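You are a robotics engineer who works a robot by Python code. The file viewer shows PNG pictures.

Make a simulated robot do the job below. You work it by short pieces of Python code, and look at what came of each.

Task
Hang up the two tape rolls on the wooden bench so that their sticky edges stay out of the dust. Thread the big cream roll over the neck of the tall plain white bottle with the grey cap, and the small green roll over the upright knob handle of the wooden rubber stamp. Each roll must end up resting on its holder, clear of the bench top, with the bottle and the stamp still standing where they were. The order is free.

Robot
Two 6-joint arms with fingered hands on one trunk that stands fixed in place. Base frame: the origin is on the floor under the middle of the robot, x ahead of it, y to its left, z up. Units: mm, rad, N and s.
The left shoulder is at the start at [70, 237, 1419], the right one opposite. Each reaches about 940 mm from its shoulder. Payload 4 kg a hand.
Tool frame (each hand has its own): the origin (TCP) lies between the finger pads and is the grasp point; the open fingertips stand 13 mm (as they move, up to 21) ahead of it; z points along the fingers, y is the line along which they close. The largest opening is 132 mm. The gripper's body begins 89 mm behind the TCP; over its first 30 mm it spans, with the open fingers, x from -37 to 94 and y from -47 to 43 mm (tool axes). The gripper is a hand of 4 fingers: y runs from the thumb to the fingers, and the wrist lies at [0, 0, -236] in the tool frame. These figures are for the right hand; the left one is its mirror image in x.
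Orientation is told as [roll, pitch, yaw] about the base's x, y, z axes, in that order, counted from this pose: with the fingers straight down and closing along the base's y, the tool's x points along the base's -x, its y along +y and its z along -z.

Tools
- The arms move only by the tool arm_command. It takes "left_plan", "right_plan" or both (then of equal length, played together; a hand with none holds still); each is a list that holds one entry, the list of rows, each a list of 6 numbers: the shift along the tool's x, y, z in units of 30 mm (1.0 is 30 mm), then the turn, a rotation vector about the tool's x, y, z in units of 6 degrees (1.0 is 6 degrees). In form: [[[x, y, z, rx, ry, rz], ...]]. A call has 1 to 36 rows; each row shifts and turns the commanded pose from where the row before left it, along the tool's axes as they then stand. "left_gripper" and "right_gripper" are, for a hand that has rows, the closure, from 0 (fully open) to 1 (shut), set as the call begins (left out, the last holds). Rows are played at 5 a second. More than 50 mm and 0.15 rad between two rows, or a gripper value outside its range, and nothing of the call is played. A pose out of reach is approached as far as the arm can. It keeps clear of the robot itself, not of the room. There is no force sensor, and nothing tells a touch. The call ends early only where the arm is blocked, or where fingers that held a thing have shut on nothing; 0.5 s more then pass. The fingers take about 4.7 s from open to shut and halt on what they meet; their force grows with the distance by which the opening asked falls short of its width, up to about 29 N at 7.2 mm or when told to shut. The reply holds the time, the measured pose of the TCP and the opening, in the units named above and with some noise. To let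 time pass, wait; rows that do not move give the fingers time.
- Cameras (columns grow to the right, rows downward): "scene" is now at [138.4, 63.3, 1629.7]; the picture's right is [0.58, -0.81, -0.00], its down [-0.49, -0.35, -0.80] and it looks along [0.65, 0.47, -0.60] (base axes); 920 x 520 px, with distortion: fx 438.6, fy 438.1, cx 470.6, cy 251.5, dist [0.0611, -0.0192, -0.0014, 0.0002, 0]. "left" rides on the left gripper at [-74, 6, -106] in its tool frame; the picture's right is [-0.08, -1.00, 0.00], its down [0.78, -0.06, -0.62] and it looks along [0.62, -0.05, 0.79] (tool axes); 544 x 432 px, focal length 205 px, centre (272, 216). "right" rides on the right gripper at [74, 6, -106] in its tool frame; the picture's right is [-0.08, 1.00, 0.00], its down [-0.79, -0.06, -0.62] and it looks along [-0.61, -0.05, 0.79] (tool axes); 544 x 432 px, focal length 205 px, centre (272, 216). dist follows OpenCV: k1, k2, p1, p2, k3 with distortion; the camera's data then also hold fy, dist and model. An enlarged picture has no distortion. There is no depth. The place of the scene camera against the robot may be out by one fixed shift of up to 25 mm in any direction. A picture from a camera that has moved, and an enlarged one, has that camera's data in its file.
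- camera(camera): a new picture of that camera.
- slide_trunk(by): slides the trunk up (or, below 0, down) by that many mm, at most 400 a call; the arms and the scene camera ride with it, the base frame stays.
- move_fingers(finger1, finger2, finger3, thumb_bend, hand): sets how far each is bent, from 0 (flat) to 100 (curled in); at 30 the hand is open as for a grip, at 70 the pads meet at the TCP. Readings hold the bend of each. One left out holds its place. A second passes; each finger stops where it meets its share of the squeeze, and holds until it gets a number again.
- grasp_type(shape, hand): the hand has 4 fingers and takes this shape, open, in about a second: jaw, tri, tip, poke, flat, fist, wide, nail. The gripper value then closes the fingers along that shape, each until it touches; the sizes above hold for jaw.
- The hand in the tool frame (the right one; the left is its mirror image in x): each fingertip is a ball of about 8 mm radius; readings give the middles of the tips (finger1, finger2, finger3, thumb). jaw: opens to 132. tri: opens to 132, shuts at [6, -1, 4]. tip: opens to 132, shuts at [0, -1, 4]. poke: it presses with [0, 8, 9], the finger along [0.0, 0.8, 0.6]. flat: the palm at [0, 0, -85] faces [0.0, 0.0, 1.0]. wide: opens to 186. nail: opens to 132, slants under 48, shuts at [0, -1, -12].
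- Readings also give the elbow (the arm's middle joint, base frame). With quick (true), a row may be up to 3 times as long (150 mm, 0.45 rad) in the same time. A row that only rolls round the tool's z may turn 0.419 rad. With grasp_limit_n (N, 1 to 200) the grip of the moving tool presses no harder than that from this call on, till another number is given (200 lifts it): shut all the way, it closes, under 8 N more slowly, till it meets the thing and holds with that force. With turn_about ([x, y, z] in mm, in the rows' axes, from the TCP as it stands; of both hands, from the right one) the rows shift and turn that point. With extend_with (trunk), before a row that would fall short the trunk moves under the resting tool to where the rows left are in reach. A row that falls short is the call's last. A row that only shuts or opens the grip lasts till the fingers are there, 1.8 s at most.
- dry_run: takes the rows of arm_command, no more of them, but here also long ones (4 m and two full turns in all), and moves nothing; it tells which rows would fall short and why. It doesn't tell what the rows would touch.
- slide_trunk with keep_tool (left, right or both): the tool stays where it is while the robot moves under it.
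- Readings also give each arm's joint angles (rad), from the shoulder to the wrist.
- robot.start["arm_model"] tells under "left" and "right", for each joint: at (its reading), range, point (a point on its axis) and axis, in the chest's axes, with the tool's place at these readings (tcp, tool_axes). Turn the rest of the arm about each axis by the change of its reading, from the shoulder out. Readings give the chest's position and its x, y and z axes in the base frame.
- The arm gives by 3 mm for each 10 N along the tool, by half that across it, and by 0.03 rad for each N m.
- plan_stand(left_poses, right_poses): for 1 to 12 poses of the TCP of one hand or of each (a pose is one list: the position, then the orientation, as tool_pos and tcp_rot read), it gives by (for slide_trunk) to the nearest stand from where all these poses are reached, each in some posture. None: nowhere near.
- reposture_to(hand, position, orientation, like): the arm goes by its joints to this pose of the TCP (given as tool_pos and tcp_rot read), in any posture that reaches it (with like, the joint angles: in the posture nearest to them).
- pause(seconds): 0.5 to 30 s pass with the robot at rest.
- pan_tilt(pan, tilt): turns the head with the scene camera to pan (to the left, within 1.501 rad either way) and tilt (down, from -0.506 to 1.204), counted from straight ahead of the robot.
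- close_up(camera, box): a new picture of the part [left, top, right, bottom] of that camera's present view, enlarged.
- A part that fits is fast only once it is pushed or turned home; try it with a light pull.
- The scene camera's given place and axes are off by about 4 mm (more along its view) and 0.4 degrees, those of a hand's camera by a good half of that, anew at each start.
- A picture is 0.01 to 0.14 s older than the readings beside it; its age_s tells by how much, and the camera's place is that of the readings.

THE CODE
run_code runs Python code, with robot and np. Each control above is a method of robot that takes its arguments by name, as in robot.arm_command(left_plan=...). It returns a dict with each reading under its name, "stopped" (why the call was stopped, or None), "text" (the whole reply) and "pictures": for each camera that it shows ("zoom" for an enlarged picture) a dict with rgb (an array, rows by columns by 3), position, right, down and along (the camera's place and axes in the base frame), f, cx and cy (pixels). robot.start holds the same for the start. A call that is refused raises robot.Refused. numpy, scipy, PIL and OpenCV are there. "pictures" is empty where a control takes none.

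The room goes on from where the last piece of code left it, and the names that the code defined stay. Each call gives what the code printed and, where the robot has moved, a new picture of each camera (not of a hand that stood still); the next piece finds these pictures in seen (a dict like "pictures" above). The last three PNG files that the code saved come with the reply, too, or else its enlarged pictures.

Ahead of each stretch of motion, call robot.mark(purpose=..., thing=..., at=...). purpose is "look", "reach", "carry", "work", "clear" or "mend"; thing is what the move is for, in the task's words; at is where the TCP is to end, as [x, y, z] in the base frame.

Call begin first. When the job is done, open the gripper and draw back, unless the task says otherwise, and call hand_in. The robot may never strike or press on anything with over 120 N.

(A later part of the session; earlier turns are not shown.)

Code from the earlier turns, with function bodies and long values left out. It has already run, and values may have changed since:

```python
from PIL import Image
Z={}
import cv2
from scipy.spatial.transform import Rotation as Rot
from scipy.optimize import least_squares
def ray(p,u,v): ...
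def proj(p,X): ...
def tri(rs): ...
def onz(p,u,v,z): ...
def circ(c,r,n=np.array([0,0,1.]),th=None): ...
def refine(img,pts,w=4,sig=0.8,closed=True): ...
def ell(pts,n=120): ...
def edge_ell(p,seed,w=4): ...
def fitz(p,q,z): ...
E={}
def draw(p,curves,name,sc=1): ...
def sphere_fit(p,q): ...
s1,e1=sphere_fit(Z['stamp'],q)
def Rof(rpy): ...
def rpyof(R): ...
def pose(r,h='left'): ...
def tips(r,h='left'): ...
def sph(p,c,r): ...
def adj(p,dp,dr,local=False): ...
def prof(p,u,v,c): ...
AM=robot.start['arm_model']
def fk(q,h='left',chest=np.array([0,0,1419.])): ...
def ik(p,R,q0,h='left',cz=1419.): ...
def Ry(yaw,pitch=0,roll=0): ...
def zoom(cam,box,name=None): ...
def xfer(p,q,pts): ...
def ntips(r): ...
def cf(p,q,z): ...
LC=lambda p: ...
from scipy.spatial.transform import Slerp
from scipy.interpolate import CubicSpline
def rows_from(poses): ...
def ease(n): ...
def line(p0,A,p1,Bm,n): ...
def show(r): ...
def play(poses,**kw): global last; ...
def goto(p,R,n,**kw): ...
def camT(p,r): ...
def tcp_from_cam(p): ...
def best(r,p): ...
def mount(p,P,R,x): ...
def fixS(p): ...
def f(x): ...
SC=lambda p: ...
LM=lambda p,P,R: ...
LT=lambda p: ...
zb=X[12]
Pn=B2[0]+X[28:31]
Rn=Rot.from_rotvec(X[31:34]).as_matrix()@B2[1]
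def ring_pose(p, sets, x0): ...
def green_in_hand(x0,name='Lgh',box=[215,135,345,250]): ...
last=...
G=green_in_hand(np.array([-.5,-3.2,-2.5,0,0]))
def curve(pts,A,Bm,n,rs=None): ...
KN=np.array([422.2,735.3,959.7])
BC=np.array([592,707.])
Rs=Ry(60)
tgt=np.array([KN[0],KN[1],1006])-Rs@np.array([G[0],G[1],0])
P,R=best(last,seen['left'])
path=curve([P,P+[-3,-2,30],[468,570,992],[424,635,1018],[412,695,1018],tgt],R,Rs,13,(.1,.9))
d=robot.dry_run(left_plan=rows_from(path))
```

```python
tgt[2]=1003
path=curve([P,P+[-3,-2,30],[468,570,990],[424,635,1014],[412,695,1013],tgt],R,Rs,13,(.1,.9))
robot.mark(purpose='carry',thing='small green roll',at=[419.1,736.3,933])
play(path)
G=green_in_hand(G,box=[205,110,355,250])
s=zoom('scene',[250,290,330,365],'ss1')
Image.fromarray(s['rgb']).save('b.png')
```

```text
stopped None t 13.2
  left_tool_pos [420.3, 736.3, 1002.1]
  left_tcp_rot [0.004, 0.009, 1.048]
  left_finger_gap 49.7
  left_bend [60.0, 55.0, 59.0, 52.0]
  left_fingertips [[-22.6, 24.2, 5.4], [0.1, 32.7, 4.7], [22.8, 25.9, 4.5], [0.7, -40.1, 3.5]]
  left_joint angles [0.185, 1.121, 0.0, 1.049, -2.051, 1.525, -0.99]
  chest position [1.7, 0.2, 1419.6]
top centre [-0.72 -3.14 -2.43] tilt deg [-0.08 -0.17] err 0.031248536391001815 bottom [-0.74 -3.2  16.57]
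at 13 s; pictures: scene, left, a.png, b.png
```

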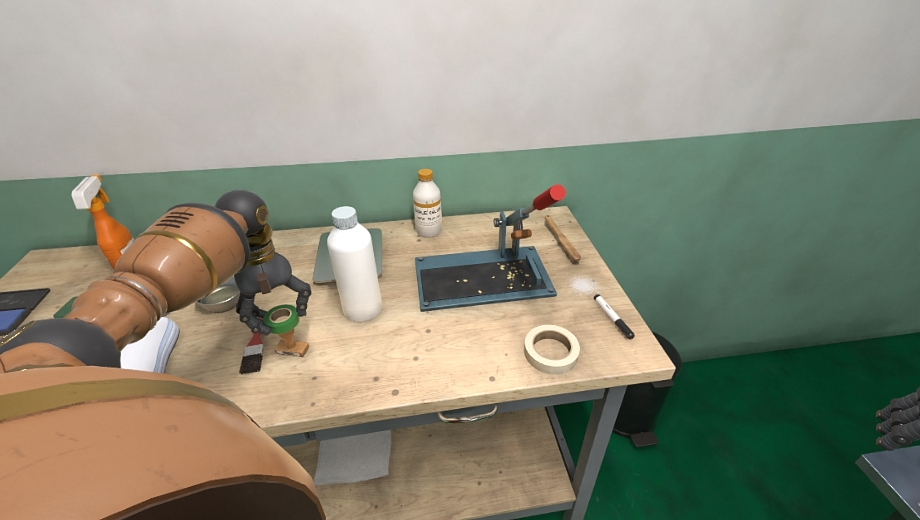

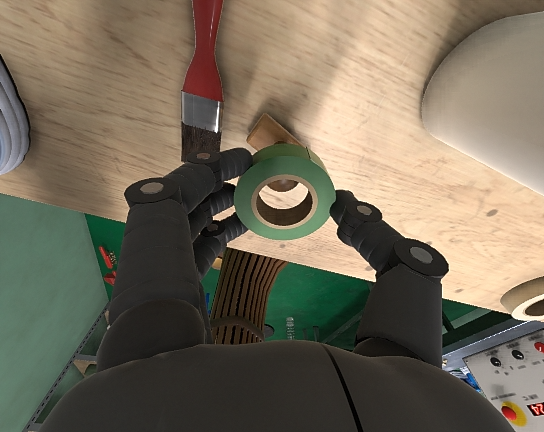

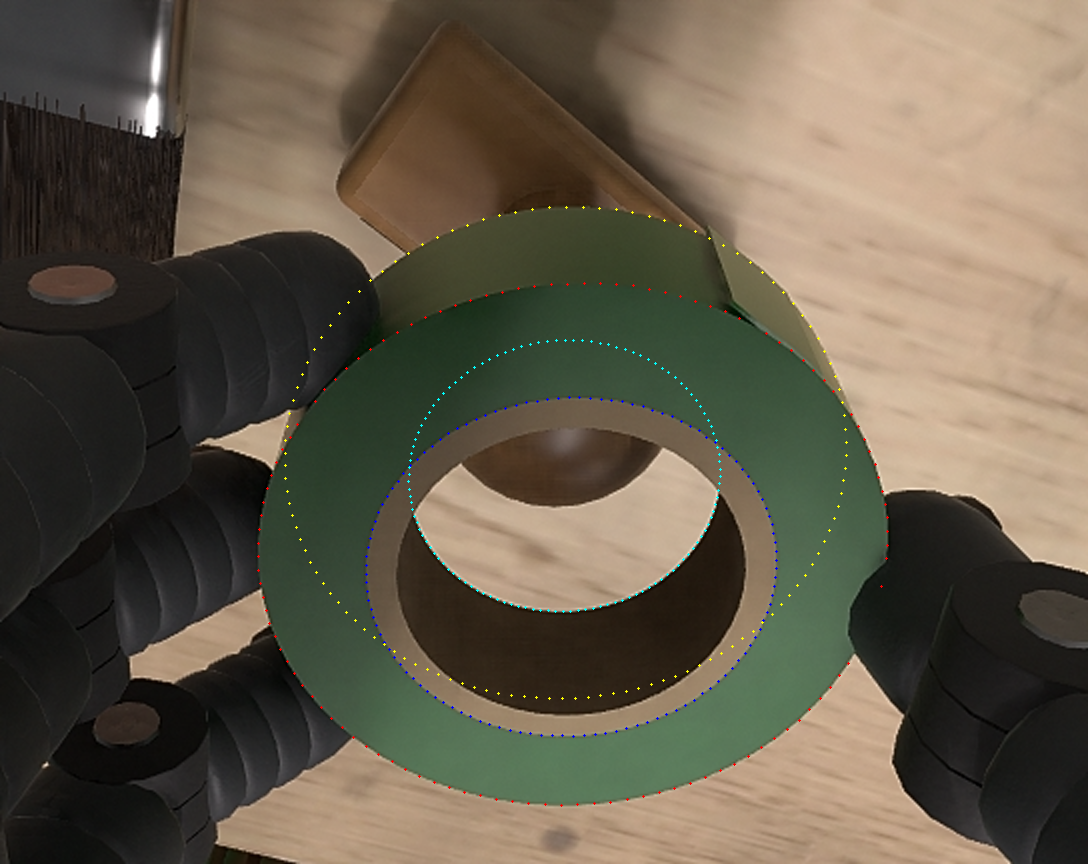

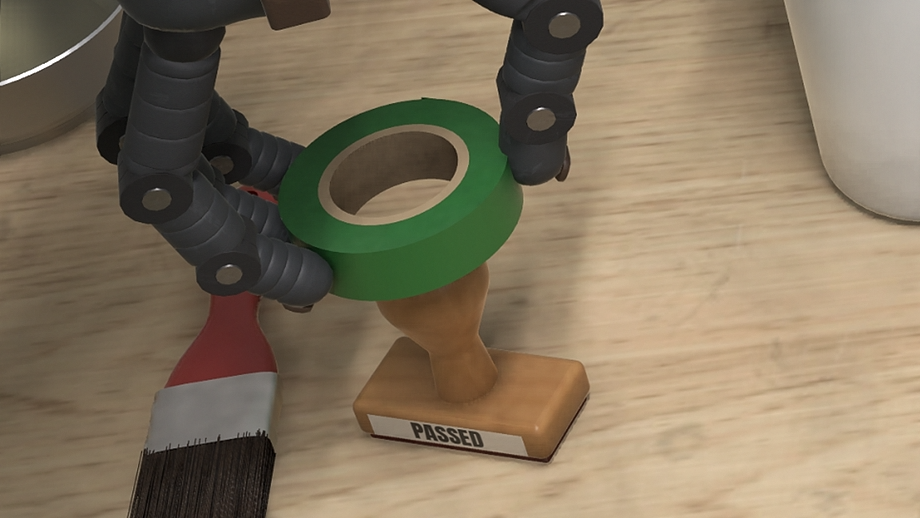

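```python
def warp_to(p,q):
    k=q['f']/p['f'];M=np.array([[k,0,q['cx']-k*p['cx']],[0,k,q['cy']-k*p['cy']]]);return cv2.warpAffine(p['rgb'],M,q['rgb'].shape[1::-1],flags=cv2.INTER_CUBIC),M
def shift_of(p,q,box):
    w,M=warp_to(p,q);l,t,r_,b=box
    res=cv2.matchTemplate(q['rgb'][t-15:b+15,l-15:r_+15],w[t:b,l:r_],cv2.TM_CCOEFF_NORMED)
    up=cv2.resize(res,None,fx=9,fy=9,interpolation=cv2.INTER_CUBIC);j,i=np.unravel_index(up.argmax(),up.shape)
    return np.array([(i-4)/9-15,(j-4)/9-15]),res.max(),M
s=Z['ss1'];sh,sc,M=shift_of(Z['stamp'],s,(345,350,600,470));print('stamp shift px',sh,sc,'bench',shift_of(Z['stamp'],s,(640,250,880,480))[:2])
kuv=M@[s1[0],s1[1],1]+sh
q=edge_ell(s,[(318,192),(410,125),(469,157),(375,225),(345,147),(440,203)],4)
P,R=best(last,seen['left']);print('tcp',P,rpyof(R));gc=P+R@G[:3]
gs=fitz(SC(s),q,gc[2]);print('roll from arm',gc,'from scene',gs)
off=np.r_[gc[:2]-gs[0][:2],0]
h=LM(Z['Lgh'],P,R)
arc=np.array([(468,470),(480,481),(497,493),(520,501),(540,505),(560,506),(582,503),(605,496),(625,485),(642,470),(653,456)],float)/2
t=np.linspace(0,10,40);arc=CubicSpline(np.arange(11),arc)(t);arc,_=refine(h['rgb'],arc,2,closed=False)
sf,e=sphere_fit(h,arc);print(sf,e,'range by size',15.8/np.sin(sf[2]))
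o,d=ray(SC(s),*kuv);o=o+off
def fk_(K):
    r=[(np.linalg.norm(np.cross(K-h['position'],ray(h,u,v)[1]))-15.8)/.2 for u,v in arc]
    return np.r_[r,np.cross(K-o,d)/.4]
rr=least_squares(fk_,KN);K=rr.x;print('knob',K,'res',rr.fun[-3:],np.std(rr.fun[:-3]),'range',np.linalg.norm(K-h['position']),'radius scene',np.linalg.norm(K-o)*s1[2])
print('knob - roll',K-gc,'in tool',R.T@(K-gc))
print('base top z',prof(SC(s),437,390,K[:2]-off[:2]),prof(SC(s),497,375,K[:2]-off[:2]))
```

```text
stamp shift px [0.67 1.56] 0.90763736 bench (array([0.67, 1.56]), np.float32(0.85502523))
tcp [ 420.17  736.12 1001.93] [0.   0.01 1.05]
roll from arm [ 423.26  735.18 1004.34] from scene (array([421.37, 733.18,  20.24]), np.float64(0.09600598516314249))
[277.64 189.34   0.1 ] 0.24738273357358118 range by size 162.41527567330027
knob [423.22 735.58 960.61] res [-0.13  0.05 -0.  ] 0.23905599004990039 range 164.28085541924924 radius scene 15.908732366824957
knob - roll [ -0.04   0.4  -43.73] in tool [-0.7   0.09 43.73]
base top z (np.float64(8.388769985666935), np.float64(917.2419830696066)) (np.float64(8.570116607697447), np.float64(914.1180453586879))
at 13 s; pictures: none, as the robot has not moved
```

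```python
play(line(P,R,P+[0,.3,-19],R,4))
G=green_in_hand(G,box=[205,110,355,250])
s=zoom('scene',[250,290,330,365],'ss2')
Image.fromarray(s['rgb']).save('b.png')
```

```text
stopped None t 14.2
  left_tool_pos [420.5, 736.4, 983.7]
  left_tcp_rot [0.004, 0.007, 1.048]
  left_finger_gap 49.7
  left_bend [60.0, 55.0, 59.0, 52.0]
  left_fingertips [[-22.6, 24.2, 5.4], [0.1, 32.7, 4.7], [22.8, 25.9, 4.5], [0.7, -40.1, 3.5]]
  left_joint angles [0.202, 1.082, 0.0, 1.012, -2.091, 1.503, -1.014]
  chest position [1.9, 0.2, 1419.6]
top centre [-0.73 -3.15 -2.45] tilt deg [-0.08 -0.2 ] err 0.035147413691709456 bottom [-0.75 -3.21 16.55]
at 14 s; pictures: scene, left, a.png, b.png
```

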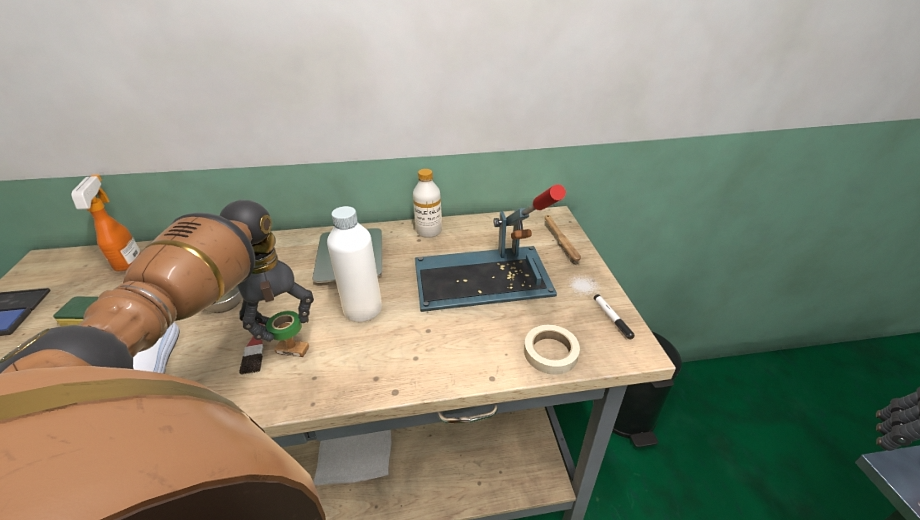

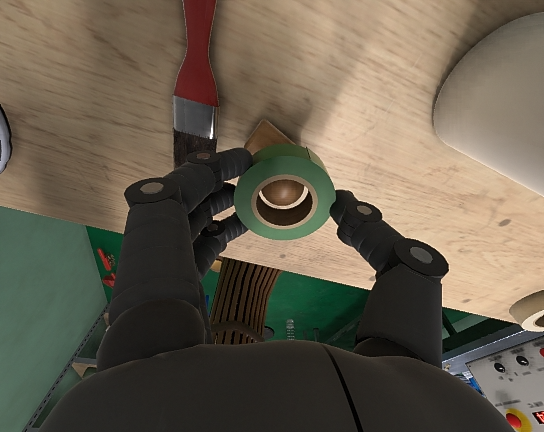

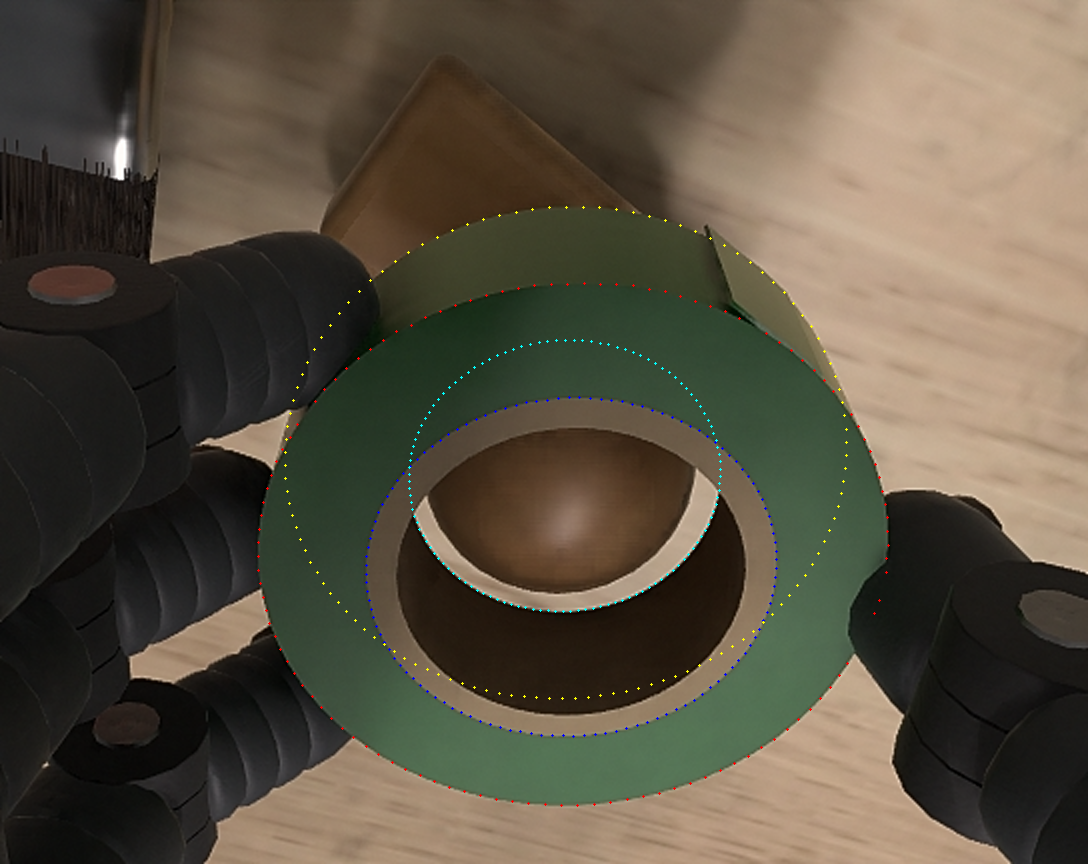

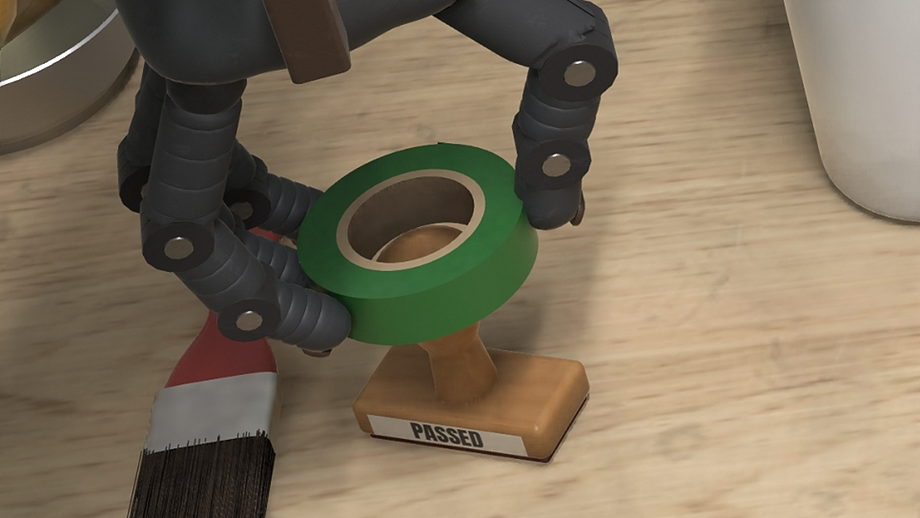

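```python
P,R=best(last,seen['left']);print(P)
t=P+R@[0,.4,0];t[2]=933.5
play(line(P,R,t,R,9))
G=green_in_hand(G,box=[205,110,355,250])
s=zoom('scene',[250,290,330,365],'ss3')
Image.fromarray(s['rgb']).save('b.png')
print(shift_of(Z['ss2'],s,(420,425,560,465))[:2])
```

```text
[420.13 735.68 983.6 ]
stopped None t 16.4
  left_tool_pos [419.0, 736.0, 933.4]
  left_tcp_rot [0.004, 0.007, 1.048]
  left_finger_gap 49.7
  left_bend [60.0, 55.0, 59.0, 52.0]
  left_fingertips [[-22.6, 24.2, 5.4], [0.1, 32.7, 4.7], [22.8, 25.9, 4.5], [0.7, -40.1, 3.5]]
  left_joint angles [0.262, 0.984, 0.0, 0.878, -2.192, 1.435, -1.093]
  chest position [1.7, 0.1, 1419.6]
top centre [-0.64 -3.16 -2.47] tilt deg [-0.28 -0.22] err 0.09392144340795801 bottom [-0.73 -3.24 16.53]
(array([0.44, 0.  ]), np.float32(0.34035683))
at 16 s; pictures: scene, left, a.png, b.png
```

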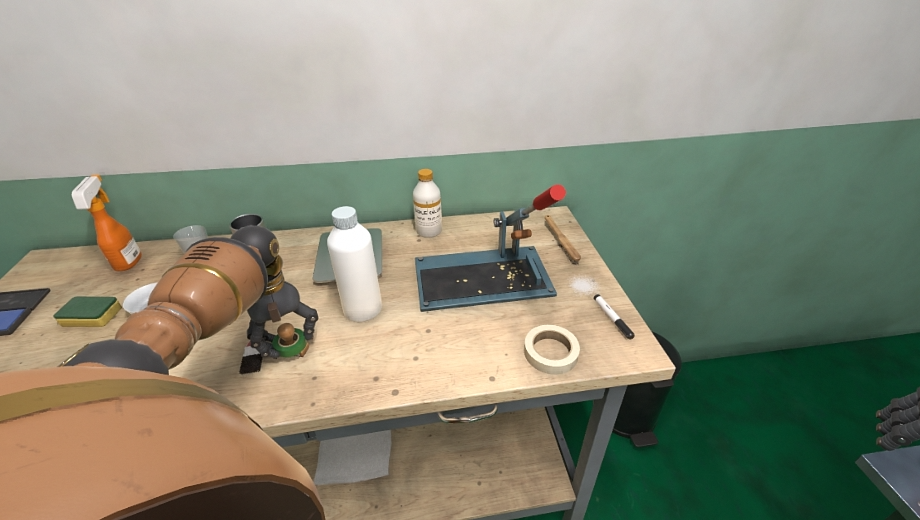

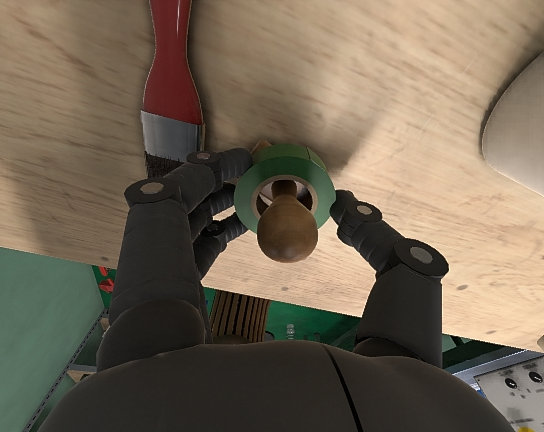

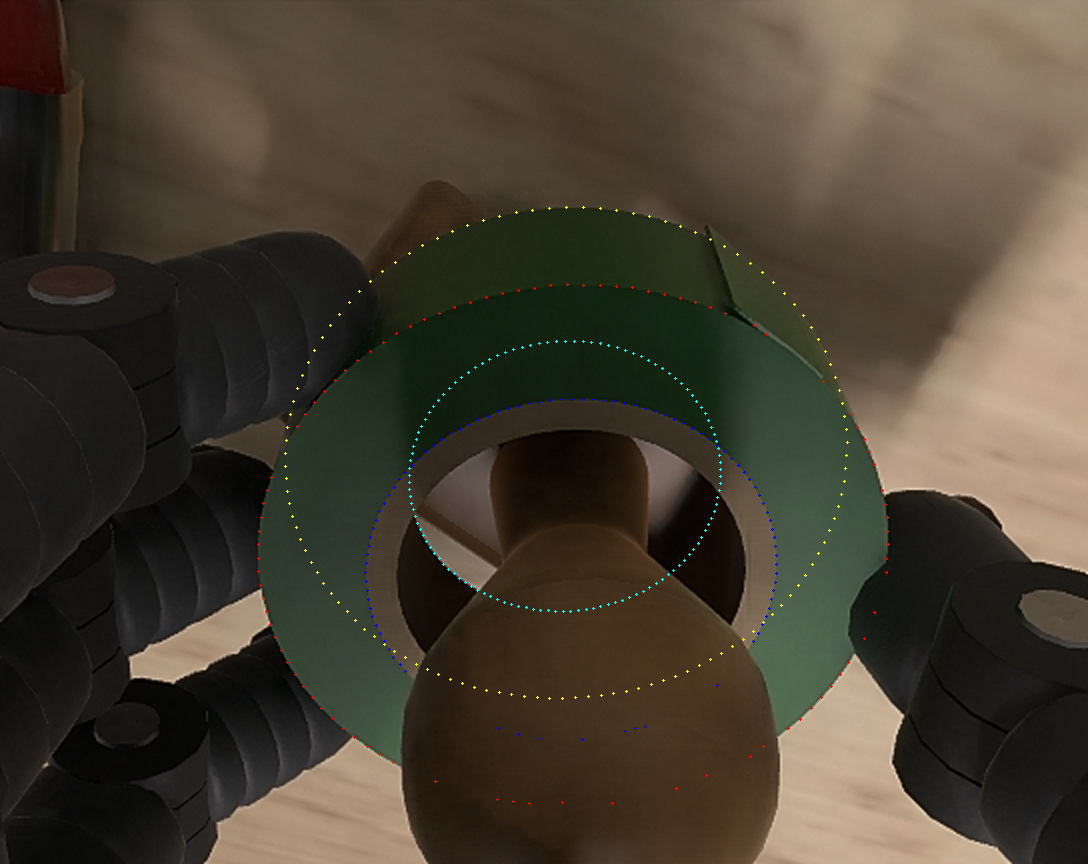

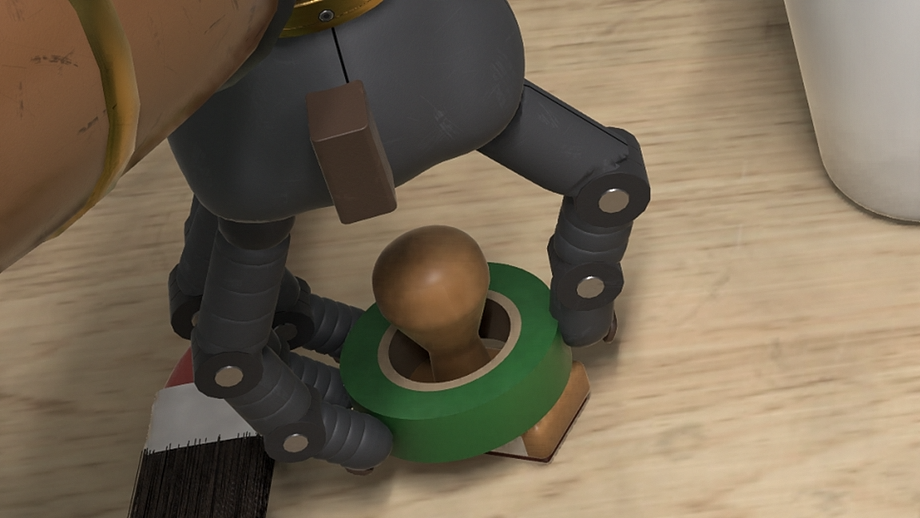

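```python
robot.mark(purpose='clear',thing='small green roll',at=[415,728,1015])
last=robot.arm_command(left_plan=[[[0]*6]],left_gripper=0.33);show(last)
CR=np.array([734.4,292.0]);qn=np.array(last['left_joint angles'])
rg=np.array(AM['left']['range'])
def marg(q): return np.minimum(q-rg[:,0],rg[:,1]-q)[[0,1,3,4,5,6]]
qs=[.8,.4,0,1,-2.6,1.7,-1.5]
for cz in (1419,1380):
  for n,p_ in [('c',[*CR,919]),('cpre',[*CR,1000]),('mid',[670,480,1170]),('bpre',[*BC,1205]),('b',[*BC,1135])]:
    for pit in (-10,-13):
      out=[]
      for yaw in (-60,-40,-20,0,20):
        q,e,_=ik(np.array(p_,float),Ry(yaw,pit),qs,cz=cz);m=marg(q)
        out.append(f'{yaw}: e{e:.0f} j4 {q[3]:.2f} m5 {m[3]:.2f} m6 {m[4]:.2f} m7 {m[5]:.2f}')
      print(cz,n,pit,' | '.join(out))
```

```text
stopped None t 17.9
  left_tool_pos [420.3, 736.8, 932.7]
  left_tcp_rot [0.002, 0.005, 1.047]
  left_finger_gap 87.7
  left_bend [43.0, 43.0, 43.0, 44.0]
  left_fingertips [[-23.1, 53.2, 4.9], [-0.6, 52.3, 4.7], [23.6, 51.9, 5.2], [0.0, -53.7, 4.2]]
  left_joint angles [0.257, 0.986, 0.0, 0.881, -2.189, 1.435, -1.089]
  chest position [1.7, 0.1, 1419.6]
1419 c -10 -60: e10 j4 0.33 m5 0.00 m6 0.73 m7 0.19 | -40: e17 j4 0.56 m5 0.00 m6 0.68 m7 0.57 | -20: e29 j4 0.67 m5 0.00 m6 0.67 m7 0.93 | 0: e45 j4 0.74 m5 0.00 m6 0.66 m7 1.28 | 20: e62 j4 0.76 m5 0.00 m6 0.65 m7 1.62
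1419 c -13 -60: e0 j4 0.34 m5 0.02 m6 0.74 m7 0.18 | -40: e5 j4 0.62 m5 0.00 m6 0.68 m7 0.58 | -20: e21 j4 0.75 m5 0.00 m6 0.68 m7 0.94 | 0: e42 j4 0.82 m5 0.00 m6 0.68 m7 1.29 | 20: e64 j4 0.84 m5 0.00 m6 0.67 m7 1.63
1419 cpre -10 -60: e8 j4 0.74 m5 0.00 m6 0.41 m7 0.28 | -40: e15 j4 0.86 m5 0.00 m6 0.42 m7 0.64 | -20: e28 j4 0.94 m5 0.00 m6 0.42 m7 0.99 | 0: e44 j4 0.99 m5 0.00 m6 0.42 m7 1.34 | 20: e61 j4 1.01 m5 0.00 m6 0.41 m7 1.68
1419 cpre -13 -60: e0 j4 0.76 m5 0.03 m6 0.43 m7 0.28 | -40: e3 j4 0.90 m5 0.00 m6 0.43 m7 0.65 | -20: e20 j4 0.99 m5 0.00 m6 0.44 m7 1.00 | 0: e41 j4 1.05 m5 0.00 m6 0.45 m7 1.34 | 20: e63 j4 1.08 m5 0.00 m6 0.44 m7 1.68
1419 mid -10 -60: e0 j4 1.00 m5 0.21 m6 0.01 m7 0.16 | -40: e0 j4 1.10 m5 0.22 m6 0.03 m7 0.54 | -20: e0 j4 1.17 m5 0.19 m6 0.04 m7 0.90 | 0: e0 j4 1.22 m5 0.13 m6 0.04 m7 1.25 | 20: e0 j4 1.23 m5 0.04 m6 0.03 m7 1.58
1419 mid -13 -60: e0 j4 1.01 m5 0.29 m6 0.03 m7 0.18 | -40: e0 j4 1.13 m5 0.29 m6 0.06 m7 0.56 | -20: e0 j4 1.22 m5 0.25 m6 0.08 m7 0.93 | 0: e0 j4 1.28 m5 0.17 m6 0.08 m7 1.28 | 20: e0 j4 1.30 m5 0.06 m6 0.06 m7 1.61
1419 bpre -10 -60: e54 j4 0.93 m5 0.44 m6 0.09 m7 0.00 | -40: e0 j4 0.39 m5 0.07 m6 0.24 m7 0.01 | -20: e0 j4 0.63 m5 0.19 m6 0.19 m7 0.44 | 0: e0 j4 0.76 m5 0.22 m6 0.19 m7 0.84 | 20: e0 j4 0.83 m5 0.19 m6 0.19 m7 1.21
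1419 bpre -13 -60: e54 j4 0.91 m5 0.50 m6 0.10 m7 0.00 | -40: e0 j4 0.42 m5 0.15 m6 0.23 m7 0.02 | -20: e0 j4 0.69 m5 0.29 m6 0.20 m7 0.46 | 0: e0 j4 0.84 m5 0.32 m6 0.21 m7 0.88 | 20: e0 j4 0.93 m5 0.28 m6 0.21 m7 1.26
1419 b -10 -60: e54 j4 0.91 m5 0.48 m6 0.21 m7 0.00 | -40: e0 j4 0.34 m5 0.14 m6 0.36 m7 0.00 | -20: e0 j4 0.61 m5 0.26 m6 0.32 m7 0.44 | 0: e0 j4 0.74 m5 0.29 m6 0.32 m7 0.85 | 20: e0 j4 0.82 m5 0.26 m6 0.31 m7 1.23
1419 b -13 -60: e55 j4 0.90 m5 0.54 m6 0.22 m7 0.00 | -40: e0 j4 0.38 m5 0.22 m6 0.36 m7 0.00 | -20: e0 j4 0.67 m5 0.36 m6 0.33 m7 0.46 | 0: e0 j4 0.82 m5 0.38 m6 0.34 m7 0.88 | 20: e0 j4 0.91 m5 0.34 m6 0.35 m7 1.27
1380 c -10 -60: e9 j4 0.59 m5 0.00 m6 0.55 m7 0.24 | -40: e16 j4 0.73 m5 0.00 m6 0.54 m7 0.61 | -20: e29 j4 0.83 m5 0.00 m6 0.54 m7 0.96 | 0: e45 j4 0.88 m5 0.00 m6 0.54 m7 1.31 | 20: e62 j4 0.91 m5 0.00 m6 0.53 m7 1.66
1380 c -13 -60: e0 j4 0.61 m5 0.02 m6 0.55 m7 0.24 | -40: e4 j4 0.78 m5 0.00 m6 0.55 m7 0.62 | -20: e21 j4 0.89 m5 0.00 m6 0.56 m7 0.97 | 0: e41 j4 0.95 m5 0.00 m6 0.56 m7 1.32 | 20: e64 j4 0.97 m5 0.00 m6 0.55 m7 1.66
1380 cpre -10 -60: e7 j4 0.83 m5 0.00 m6 0.31 m7 0.30 | -40: e14 j4 0.94 m5 0.00 m6 0.32 m7 0.66 | -20: e27 j4 1.02 m5 0.00 m6 0.32 m7 1.01 | 0: e43 j4 1.06 m5 0.00 m6 0.32 m7 1.36 | 20: e60 j4 1.09 m5 0.00 m6 0.32 m7 1.70
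1380 cpre -13 -60: e0 j4 0.85 m5 0.03 m6 0.33 m7 0.30 | -40: e3 j4 0.98 m5 0.00 m6 0.34 m7 0.67 | -20: e19 j4 1.07 m5 0.00 m6 0.35 m7 1.02 | 0: e40 j4 1.12 m5 0.00 m6 0.35 m7 1.36 | 20: e62 j4 1.15 m5 0.00 m6 0.34 m7 1.70
1380 mid -10 -60: e14 j4 0.93 m5 0.18 m6 0.00 m7 0.14 | -40: e10 j4 1.07 m5 0.20 m6 0.00 m7 0.53 | -20: e7 j4 1.16 m5 0.18 m6 0.00 m7 0.89 | 0: e7 j4 1.20 m5 0.12 m6 0.00 m7 1.24 | 20: e10 j4 1.21 m5 0.03 m6 0.00 m7 1.57
1380 mid -13 -60: e10 j4 0.97 m5 0.27 m6 0.00 m7 0.17 | -40: e2 j4 1.12 m5 0.28 m6 0.00 m7 0.56 | -20: e0 j4 1.22 m5 0.24 m6 0.01 m7 0.93 | 0: e0 j4 1.28 m5 0.16 m6 0.01 m7 1.27 | 20: e2 j4 1.30 m5 0.05 m6 0.00 m7 1.59
1380 bpre -10 -60: e56 j4 0.93 m5 0.41 m6 0.02 m7 0.00 | -40: e1 j4 0.36 m5 0.00 m6 0.19 m7 0.01 | -20: e0 j4 0.60 m5 0.12 m6 0.14 m7 0.42 | 0: e0 j4 0.74 m5 0.15 m6 0.13 m7 0.82 | 20: e0 j4 0.81 m5 0.13 m6 0.13 m7 1.19
1380 bpre -13 -60: e56 j4 0.90 m5 0.46 m6 0.03 m7 0.00 | -40: e0 j4 0.36 m5 0.06 m6 0.20 m7 0.00 | -20: e0 j4 0.67 m5 0.22 m6 0.15 m7 0.45 | 0: e0 j4 0.82 m5 0.26 m6 0.15 m7 0.86 | 20: e0 j4 0.91 m5 0.22 m6 0.15 m7 1.23
1380 b -10 -60: e53 j4 0.92 m5 0.46 m6 0.14 m7 0.00 | -40: e0 j4 0.40 m5 0.12 m6 0.28 m7 0.02 | -20: e0 j4 0.63 m5 0.23 m6 0.24 m7 0.44 | 0: e0 j4 0.76 m5 0.26 m6 0.24 m7 0.85 | 20: e0 j4 0.84 m5 0.23 m6 0.24 m7 1.22
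1380 b -13 -60: e54 j4 0.91 m5 0.52 m6 0.15 m7 0.00 | -40: e0 j4 0.42 m5 0.19 m6 0.28 m7 0.01 | -20: e0 j4 0.69 m5 0.33 m6 0.26 m7 0.47 | 0: e0 j4 0.84 m5 0.35 m6 0.27 m7 0.88 | 20: e0 j4 0.93 m5 0.31 m6 0.27 m7 1.27
at 18 s; pictures: scene, left
```

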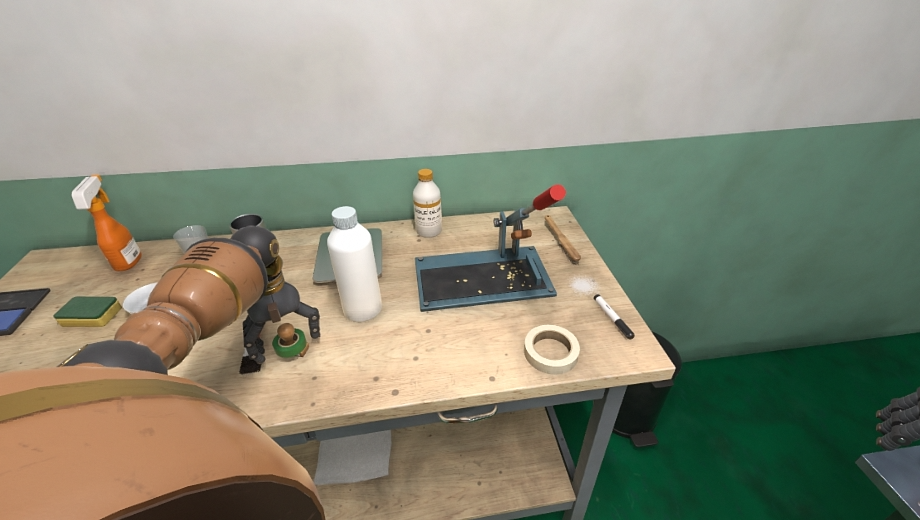

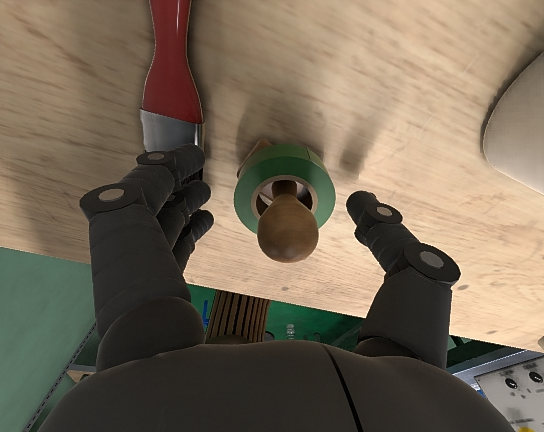

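```python
Rc=Ry(-60,-14.5)
gp=np.array([*CR,zb+15.8])-Rc@np.array([0,-1,5.3]);pre=gp-Rc[:,2]*55;print(gp,pre)
P,R=best(last,seen['left'])
def curve2(pts,e0,e1,n,ry=(0,1),rp=(0,1),R0_=None):
    pts=np.array(pts,float);d=np.r_[0,np.cumsum(np.linalg.norm(np.diff(pts,axis=0),axis=1))];cs=CubicSpline(d/d[-1],pts,bc_type='natural');s=np.clip(ease(n),0,1)
    def w(u,rs):
        t=np.clip((u-rs[0])/(rs[1]-rs[0]),0,1);return .8*t+.2*(3*t*t-2*t**3)
    out=[(cs(u),Ry(e0[0]+(e1[0]-e0[0])*w(k/n,ry),e0[1]+(e1[1]-e0[1])*w(k/n,rp))) for k,u in enumerate(s)]
    if R0_ is not None: out[0]=(out[0][0],R0_)
    return out
def check(path):
    q=np.array(last['left_joint angles'])
    rw=np.array(rows_from(path)[0]);print('max step',np.linalg.norm(rw[:,:3],axis=1).max()*30,np.linalg.norm(rw[:,3:],axis=1).max()*np.radians(6))
    for p_,R_ in path:
        q,e,pts=ik(p_,R_,q);print(p_.round(),'bottle',np.linalg.norm(p_[:2]-BC).round(),np.linalg.norm((p_+R_@[-74,6,-106])[:2]-BC).round(),np.linalg.norm(pts[5][:2]-BC).round(),'e',round(e,1),marg(q))
    print(robot.dry_run(left_plan=rows_from(path))['text'])
path=curve2([P,P+[0,0,40],[418,720,1015],[420,635,1040],[478,500,1040],[600,375,1025],[690,322,1000],pre],(60,0),(-60,-14.5),24,(.2,1),(.2,.7),R)
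check(path)
```

```text
[734.6  293.65 919.93] [727.72 305.58 973.18]
max step 35.7886867734295 0.12174225688762354
[420. 736. 933.] bottle 174.0 170.0 173.0 e 0.0 [1.42 1.38 0.84 0.66 0.57 1.91]
[420. 737. 944.] bottle 174.0 170.0 174.0 e 0.0 [1.4  1.41 0.88 0.69 0.56 1.93]
[420. 737. 960.] bottle 174.0 170.0 174.0 e 0.0 [1.38 1.44 0.92 0.72 0.54 1.95]
[420. 735. 980.] bottle 174.0 170.0 174.0 e 0.0 [1.35 1.48 0.98 0.77 0.52 1.99]
[ 419.  728. 1002.] bottle 174.0 167.0 174.0 e 0.0 [1.29 1.43 1.06 0.84 0.5  2.05]
[ 417.  713. 1021.] bottle 175.0 159.0 175.0 e 0.0 [1.2  1.35 1.18 0.94 0.52 2.12]
[ 417.  689. 1033.] bottle 176.0 144.0 180.0 e 0.0 [1.04 1.24 1.16 1.06 0.61 2.16]
[ 418.  657. 1039.] bottle 181.0 132.0 190.0 e 0.0 [0.83 1.06 1.01 1.22 0.79 2.21]
[ 422.  622. 1041.] bottle 190.0 129.0 201.0 e 2.9 [0.76 0.99 0.9  1.23 0.87 2.23]
[ 431.  588. 1041.] bottle 200.0 135.0 220.0 e 0.1 [0.76 0.99 0.8  1.17 0.88 2.24]
[ 444.  556. 1042.] bottle 211.0 150.0 236.0 e 0.0 [0.98 1.25 0.73 0.93 0.63 2.17]
[ 461.  525. 1041.] bottle 224.0 172.0 251.0 e 0.0 [1.1  1.42 0.69 0.79 0.49 2.06]
[ 481.  496. 1040.] bottle 239.0 198.0 265.0 e 0.0 [1.2  1.39 0.68 0.66 0.38 1.93]
[ 503.  467. 1038.] bottle 256.0 228.0 279.0 e 0.0 [1.28 1.24 0.68 0.54 0.3  1.79]
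[ 526.  440. 1035.] bottle 275.0 259.0 291.0 e 0.0 [1.36 1.12 0.7  0.44 0.25 1.64]
[ 551.  416. 1032.] bottle 294.0 289.0 302.0 e 0.0 [1.42 1.   0.75 0.35 0.23 1.48]
[ 576.  393. 1028.] bottle 314.0 318.0 311.0 e 0.0 [1.49 0.91 0.81 0.29 0.22 1.32]
[ 602.  373. 1025.] bottle 334.0 346.0 319.0 e 0.0 [1.55 0.83 0.89 0.23 0.23 1.17]
[ 628.  356. 1021.] bottle 353.0 373.0 327.0 e 0.0 [1.63 0.76 1.   0.18 0.24 1.02]
[ 652.  342. 1015.] bottle 370.0 396.0 335.0 e 0.0 [1.7  0.71 1.11 0.15 0.27 0.87]
[ 673.  330. 1008.] bottle 386.0 417.0 343.0 e 0.0 [1.77 0.67 1.24 0.12 0.3  0.74]
[692. 321. 999.] bottle 399.0 435.0 350.0 e 0.0 [1.83 0.64 1.11 0.1  0.34 0.61]
[707. 314. 989.] bottle 409.0 448.0 356.0 e 0.0 [1.9  0.62 0.97 0.09 0.39 0.48]
[719. 309. 980.] bottle 418.0 459.0 361.0 e 0.0 [1.96 0.6  0.83 0.08 0.44 0.36]
[728. 306. 973.] bottle 424.0 467.0 366.0 e 0.0 [2.03 0.59 0.7  0.08 0.49 0.24]
left hand would fall short: row 8, 24 (row 8: the arm can't take that pose from this posture; short by 33.0 mm and 0.105 rad; another posture of the arm reaches the last pose; with extend_with the robot looks for a place from which the rows are in reach)
left fingertips at the last pose, as now bent (base frame): [[784.0, 311.0, 973.0], [772.0, 330.0, 968.0], [760.0, 350.0, 962.0], [680.0, 278.0, 968.0]]
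at 18 s; pictures: scene
```

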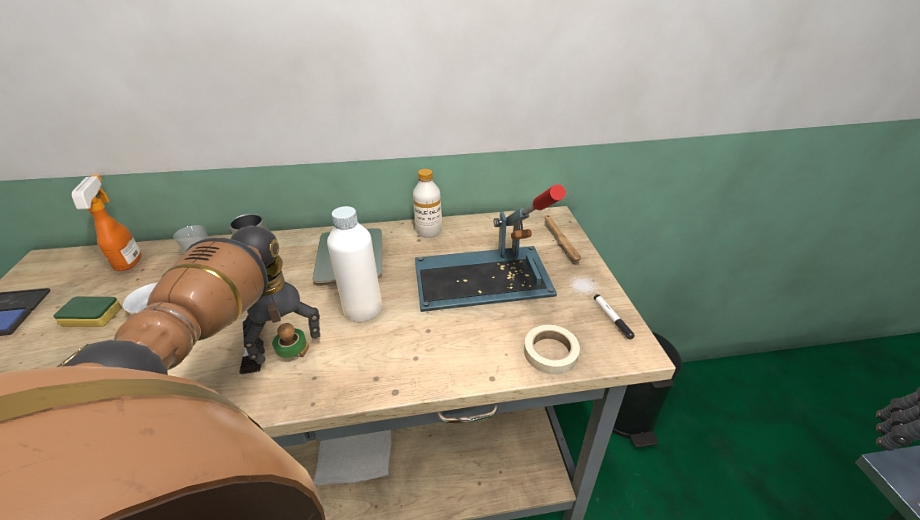

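```python
path=curve2([P,P+[0,0,40],[420,720,1004],[425,635,1008],[482,500,1005],[600,375,1000],[690,322,990],pre],(60,0),(-60,-14.5),23,(.2,1),(.4,.8),R)
check(path)
full=path+line(*path[-1],gp,Rc,5)[1:]
print(robot.dry_run(left_plan=rows_from(full))['text'])
q,e,_=ik(gp,Rc,[.8,.2,0,.5,-2.8,1.3,-2.7]);print(q,e,marg(q))
```

```text
max step 35.91603596759159 0.12872431686427638
[420. 736. 933.] bottle 174.0 170.0 173.0 e 0.0 [1.42 1.38 0.84 0.66 0.57 1.91]
[420. 738. 945.] bottle 174.0 171.0 175.0 e 0.0 [1.4  1.41 0.88 0.69 0.56 1.93]
[420. 738. 961.] bottle 175.0 171.0 175.0 e 0.0 [1.38 1.44 0.92 0.72 0.54 1.95]
[420. 734. 981.] bottle 174.0 169.0 174.0 e 0.0 [1.34 1.48 0.98 0.77 0.52 2.  ]
[ 420.  723. 1001.] bottle 173.0 163.0 173.0 e 0.0 [1.28 1.43 1.09 0.85 0.51 2.07]
[ 420.  702. 1013.] bottle 172.0 150.0 172.0 e 0.0 [1.19 1.37 1.2  0.92 0.52 2.13]
[ 421.  673. 1014.] bottle 174.0 133.0 174.0 e 0.0 [1.11 1.34 1.16 0.97 0.55 2.14]
[ 425.  638. 1009.] bottle 181.0 121.0 181.0 e 0.0 [1.08 1.35 1.05 0.95 0.55 2.13]
[ 432.  604. 1004.] bottle 191.0 119.0 191.0 e 0.0 [1.09 1.4  0.97 0.89 0.51 2.1 ]
[ 443.  571. 1003.] bottle 202.0 128.0 202.0 e 0.0 [1.15 1.48 0.91 0.8  0.42 2.04]
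[ 458.  539. 1004.] bottle 215.0 149.0 219.0 e 0.0 [1.21 1.39 0.86 0.7  0.35 1.97]
[ 476.  509. 1005.] bottle 229.0 177.0 238.0 e 0.0 [1.26 1.28 0.82 0.6  0.29 1.87]
[ 497.  480. 1005.] bottle 247.0 209.0 257.0 e 0.0 [1.32 1.17 0.81 0.49 0.24 1.75]
[ 519.  452. 1004.] bottle 266.0 244.0 276.0 e 0.0 [1.38 1.07 0.81 0.39 0.21 1.61]
[ 543.  425. 1003.] bottle 286.0 277.0 292.0 e 0.0 [1.43 0.97 0.83 0.3  0.2  1.47]
[ 568.  401. 1001.] bottle 307.0 310.0 306.0 e 0.0 [1.49 0.88 0.88 0.23 0.21 1.32]
[ 593.  380. 1000.] bottle 327.0 340.0 318.0 e 0.0 [1.54 0.81 0.94 0.19 0.23 1.17]
[ 619.  362. 1000.] bottle 347.0 367.0 326.0 e 0.0 [1.6  0.76 1.02 0.16 0.26 1.03]
[644. 346. 999.] bottle 365.0 390.0 333.0 e 0.0 [1.67 0.71 1.11 0.14 0.29 0.89]
[667. 333. 996.] bottle 381.0 412.0 340.0 e 0.0 [1.74 0.68 1.23 0.13 0.32 0.75]
[687. 323. 991.] bottle 395.0 431.0 347.0 e 0.0 [1.81 0.65 1.12 0.11 0.35 0.62]
[704. 316. 984.] bottle 407.0 446.0 354.0 e 0.0 [1.88 0.62 0.98 0.09 0.4  0.49]
[718. 310. 978.] bottle 417.0 458.0 361.0 e 0.0 [1.96 0.6  0.84 0.09 0.44 0.36]
[728. 306. 973.] bottle 424.0 467.0 366.0 e 0.0 [2.03 0.59 0.7  0.08 0.49 0.24]
every row is in reach
left fingertips at the last pose, as now bent (base frame): [[783.0, 312.0, 973.0], [771.0, 330.0, 968.0], [760.0, 350.0, 962.0], [680.0, 278.0, 968.0]]
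every row is in reach
left fingertips at the last pose, as now bent (base frame): [[790.0, 300.0, 920.0], [778.0, 319.0, 914.0], [767.0, 338.0, 909.0], [686.0, 266.0, 915.0]]
[ 0.98  0.16  0.    0.38 -2.81  1.28 -2.83] 5.460759818559797e-13 [1.99 0.56 0.35 0.06 0.72 0.17]
at 18 s; pictures: scene
```

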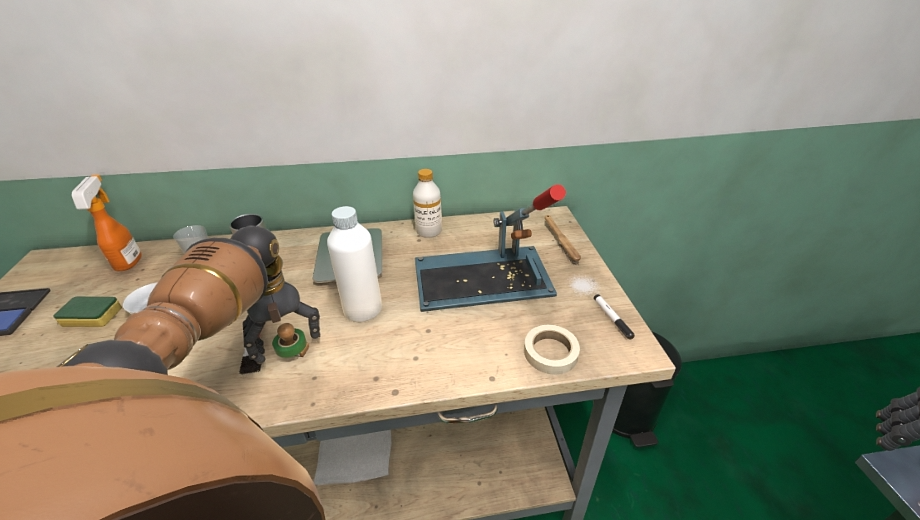

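```python
robot.mark(purpose='reach',thing='big cream roll',at=[float(v) for v in gp.round(1)])
play(path,left_gripper=0.0)
Image.fromarray(zoom('scene',[250,300,330,375],'ss4')['rgb']).save('b.png')
```

```text
stopped None t 23.0
  left_tool_pos [726.3, 305.9, 972.1]
  left_tcp_rot [0.001, -0.243, -1.051]
  left_finger_gap 131.7
  left_bend [30.0, 30.0, 30.0, 27.0]
  left_fingertips [[-23.2, 74.2, 5.1], [0.3, 74.0, 4.8], [23.4, 74.2, 4.9], [-0.1, -76.6, 3.9]]
  left_joint angles [0.866, 0.19, 0.0, 0.747, -2.791, 1.527, -2.761]
  chest position [2.1, -0.2, 1419.5]
at 23 s; pictures: scene, left, b.png
```

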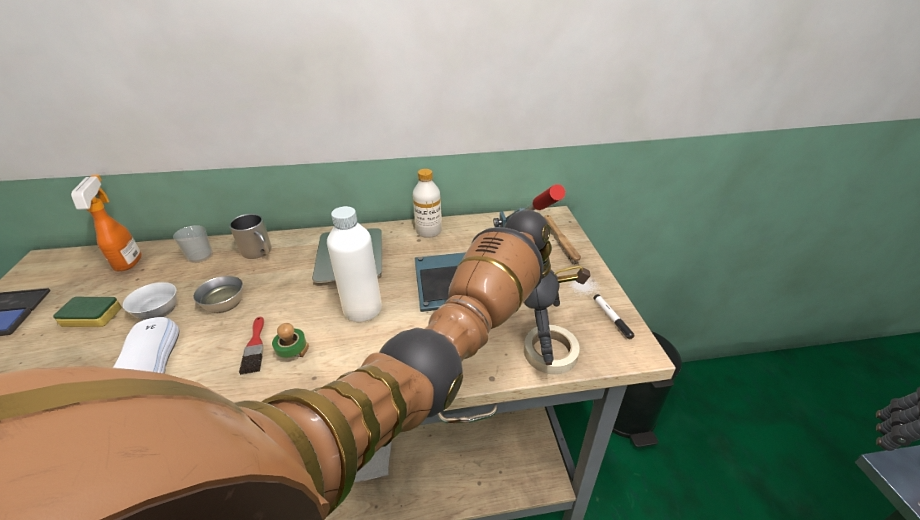

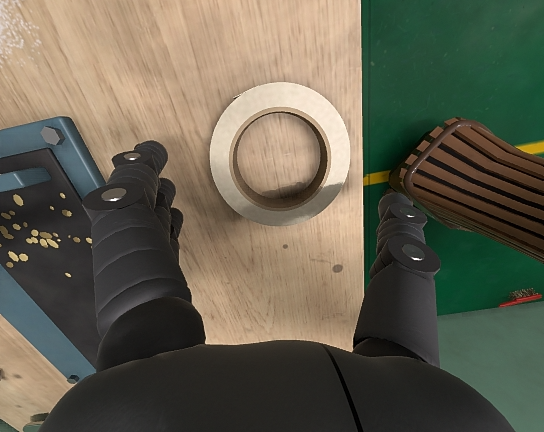

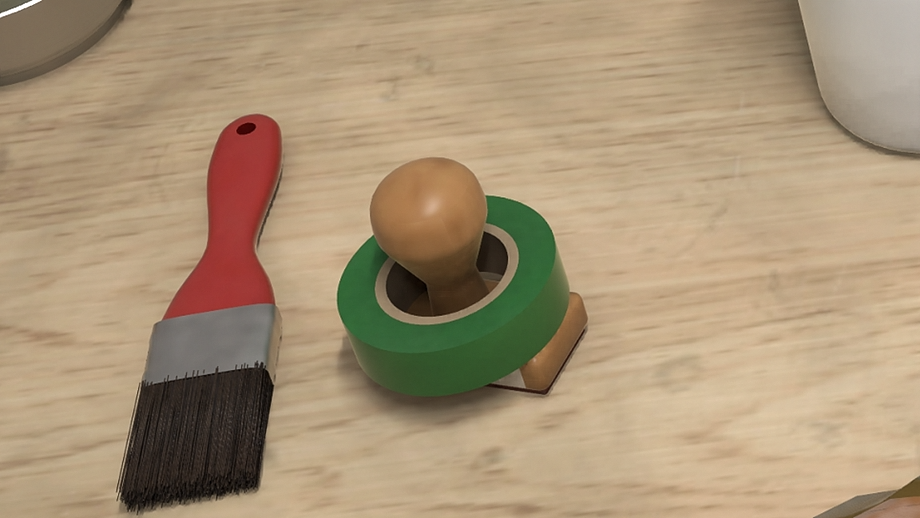

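```python
P,R=best(last,seen['left']);print(P,np.degrees(rpyof(R)))
p=LM(zoom('left',[195,70,365,240],'Lc1'),P,R)
E['Lc_out']=edge_ell(p,xfer(seen['left'],Z['Lc1'],[(210,155),(280,82),(350,150),(281,226),(229,104),(332,203)]),5)
E['Lc_core']=edge_ell(p,xfer(seen['left'],Z['Lc1'],[(229,160),(280,107),(332,157),(281,211),(243,123),(318,195)]),4)
for z in (920,923.5,927):
    print(z,fitz(p,E['Lc_out'],z),fitz(p,E['Lc_core'],z),fitz(SC(Z['cream']),E['c_out'],z)[0])
c=fitz(p,E['Lc_out'],923.5)[0]
draw(p,[E['Lc_out'],E['Lc_core'],proj(p,circ([*c[:2],zb],38))],'a.png',2)
print(ring_pose(p,[(E['Lc_out'],56.16,0),(E['Lc_core'],56.16*fitz(p,E['Lc_core'],923.5)[0][2]/c[2],0)],[*c[:2],923.5,0,0]))
cc=fitz(SC(Z['cream']),E['c_out'],923.5)[0]
q,g=refine(Z['cream']['rgb'],proj(SC(Z['cream']),circ([*cc[:2],zb],cc[2],th=np.radians(np.linspace(150,250,30)))),4,closed=False)
for z in (898,899,900): print(z,np.median([np.linalg.norm(onz(SC(Z['cream']),u,v,z)[:2]-cc[:2]) for u,v in q])-cc[2])
```

```text
[726.35 306.15 971.99] [  0.07 -14.02 -60.25]
920 (array([732.21, 292.36,  57.76]), np.float64(0.05794701152971143)) (array([732.2 , 292.36,  42.33]), np.float64(0.041993491456935796)) [737.45 293.08  56.44]
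923.5 (array([732.7 , 291.95,  56.59]), np.float64(0.056769744203542485)) (array([732.69, 291.94,  41.48]), np.float64(0.04114229584497113)) [734.45 291.99  56.16]
927 (array([733.19, 291.53,  55.42]), np.float64(0.055592642847945094)) (array([733.18, 291.53,  40.62]), np.float64(0.04029110639773302)) [731.44 290.89  55.88]
(array([732.85, 291.8 , 924.81,  -0.  ,   0.  ]), np.float64(0.04789490401886495))
898 -0.2909956670360998
899 0.38996774426238545
900 1.1112602745182798
at 23 s; pictures: a.png
```

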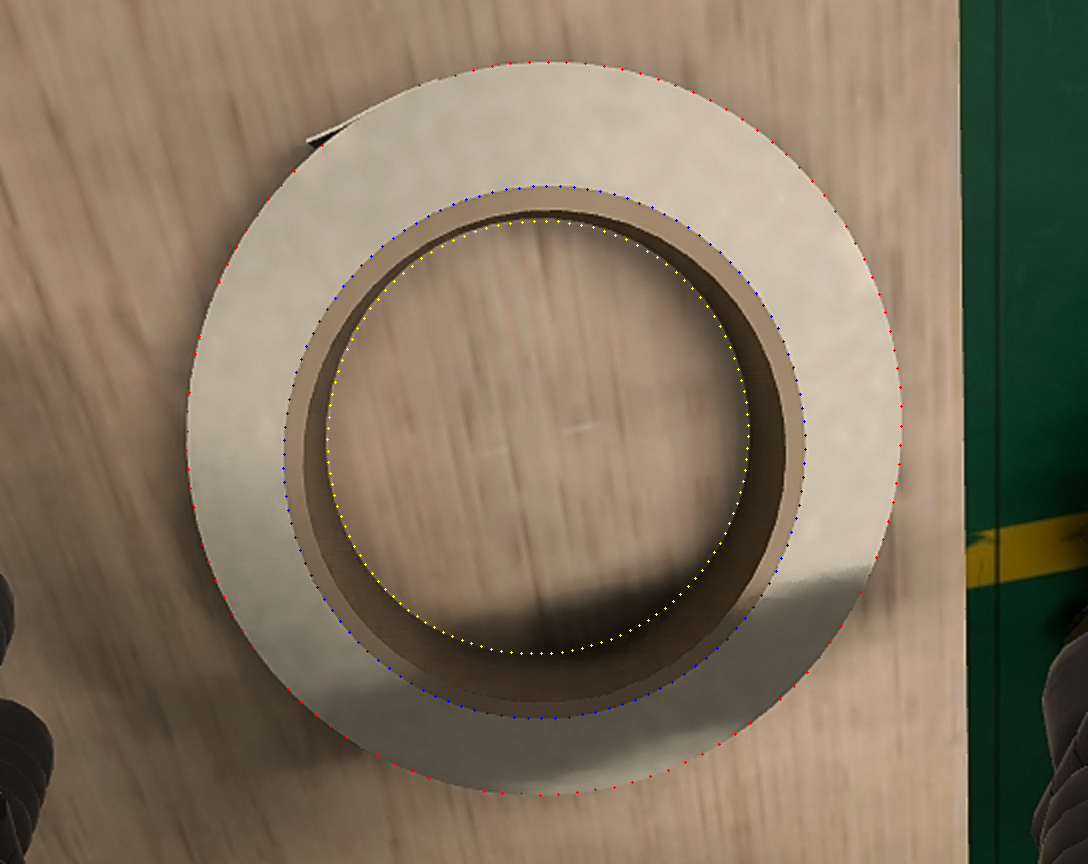

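```python
CR=np.array([732.9,291.8])
gp=np.array([*CR,915.3])-R@np.array([0,-1.5,5.3]);print(gp)
play(line(P,R,gp,R,6))
def cream_in_hand(x0,name='Lch',box=[175,105,395,275],w=7):
    p=LT(zoom('left',box,name));x=x0
    for it in range(2):
        n=np.array([x[3],x[4],1])
        a=edge_ell(p,proj(p,circ(x[:3],56.16,n)),w if it==0 else 3);b=edge_ell(p,proj(p,circ(x[:3],41.16,n)),4 if it==0 else 3)
        x,e=ring_pose(p,[(a,56.16,0)]+([(b,41.16,0)] if it else []),x)
    n=np.array([x[3],x[4],1]);n/=np.linalg.norm(n)
    draw(p,[a,b,proj(p,circ(x[:3]+25*n,56.16,n)),proj(p,circ(x[:3]+25*n,38.1,n))],'a.png',2)
    print('top centre',x[:3],'tilt deg',np.degrees(np.arctan(x[3:])),'err',e,'bottom',x[:3]+25*n,'tips below top',(np.array(last['left_fingertips'])-x[:3])@n);return x
P,R=best(last,robot.camera(camera='left')['pictures']['left']);n=R.T@[0,0,-1]
C=cream_in_hand(np.r_[R.T@(np.array([*CR,924.8])-P),n[:2]/n[2]])
```

```text
[733.56 293.66 920.44]
stopped None t 24.7
  left_tool_pos [734.4, 291.4, 920.2]
  left_tcp_rot [0.003, -0.248, -1.049]
  left_finger_gap 131.7
  left_bend [30.0, 30.0, 30.0, 27.0]
  left_fingertips [[-23.2, 74.2, 5.1], [0.3, 74.0, 4.8], [23.4, 74.2, 4.9], [-0.1, -76.6, 3.9]]
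  left_joint angles [0.946, 0.155, 0.0, 0.45, -2.815, 1.314, -2.812]
  chest position [1.9, -0.1, 1419.6]
top centre [-1.29  0.05 -3.83] tilt deg [14.07 -0.14] err 0.04252263380794302 bottom [ 4.79 -0.   20.42] tips below top [ 3.16  8.59 14.3   7.96]
at 25 s; pictures: scene, left, a.png
```

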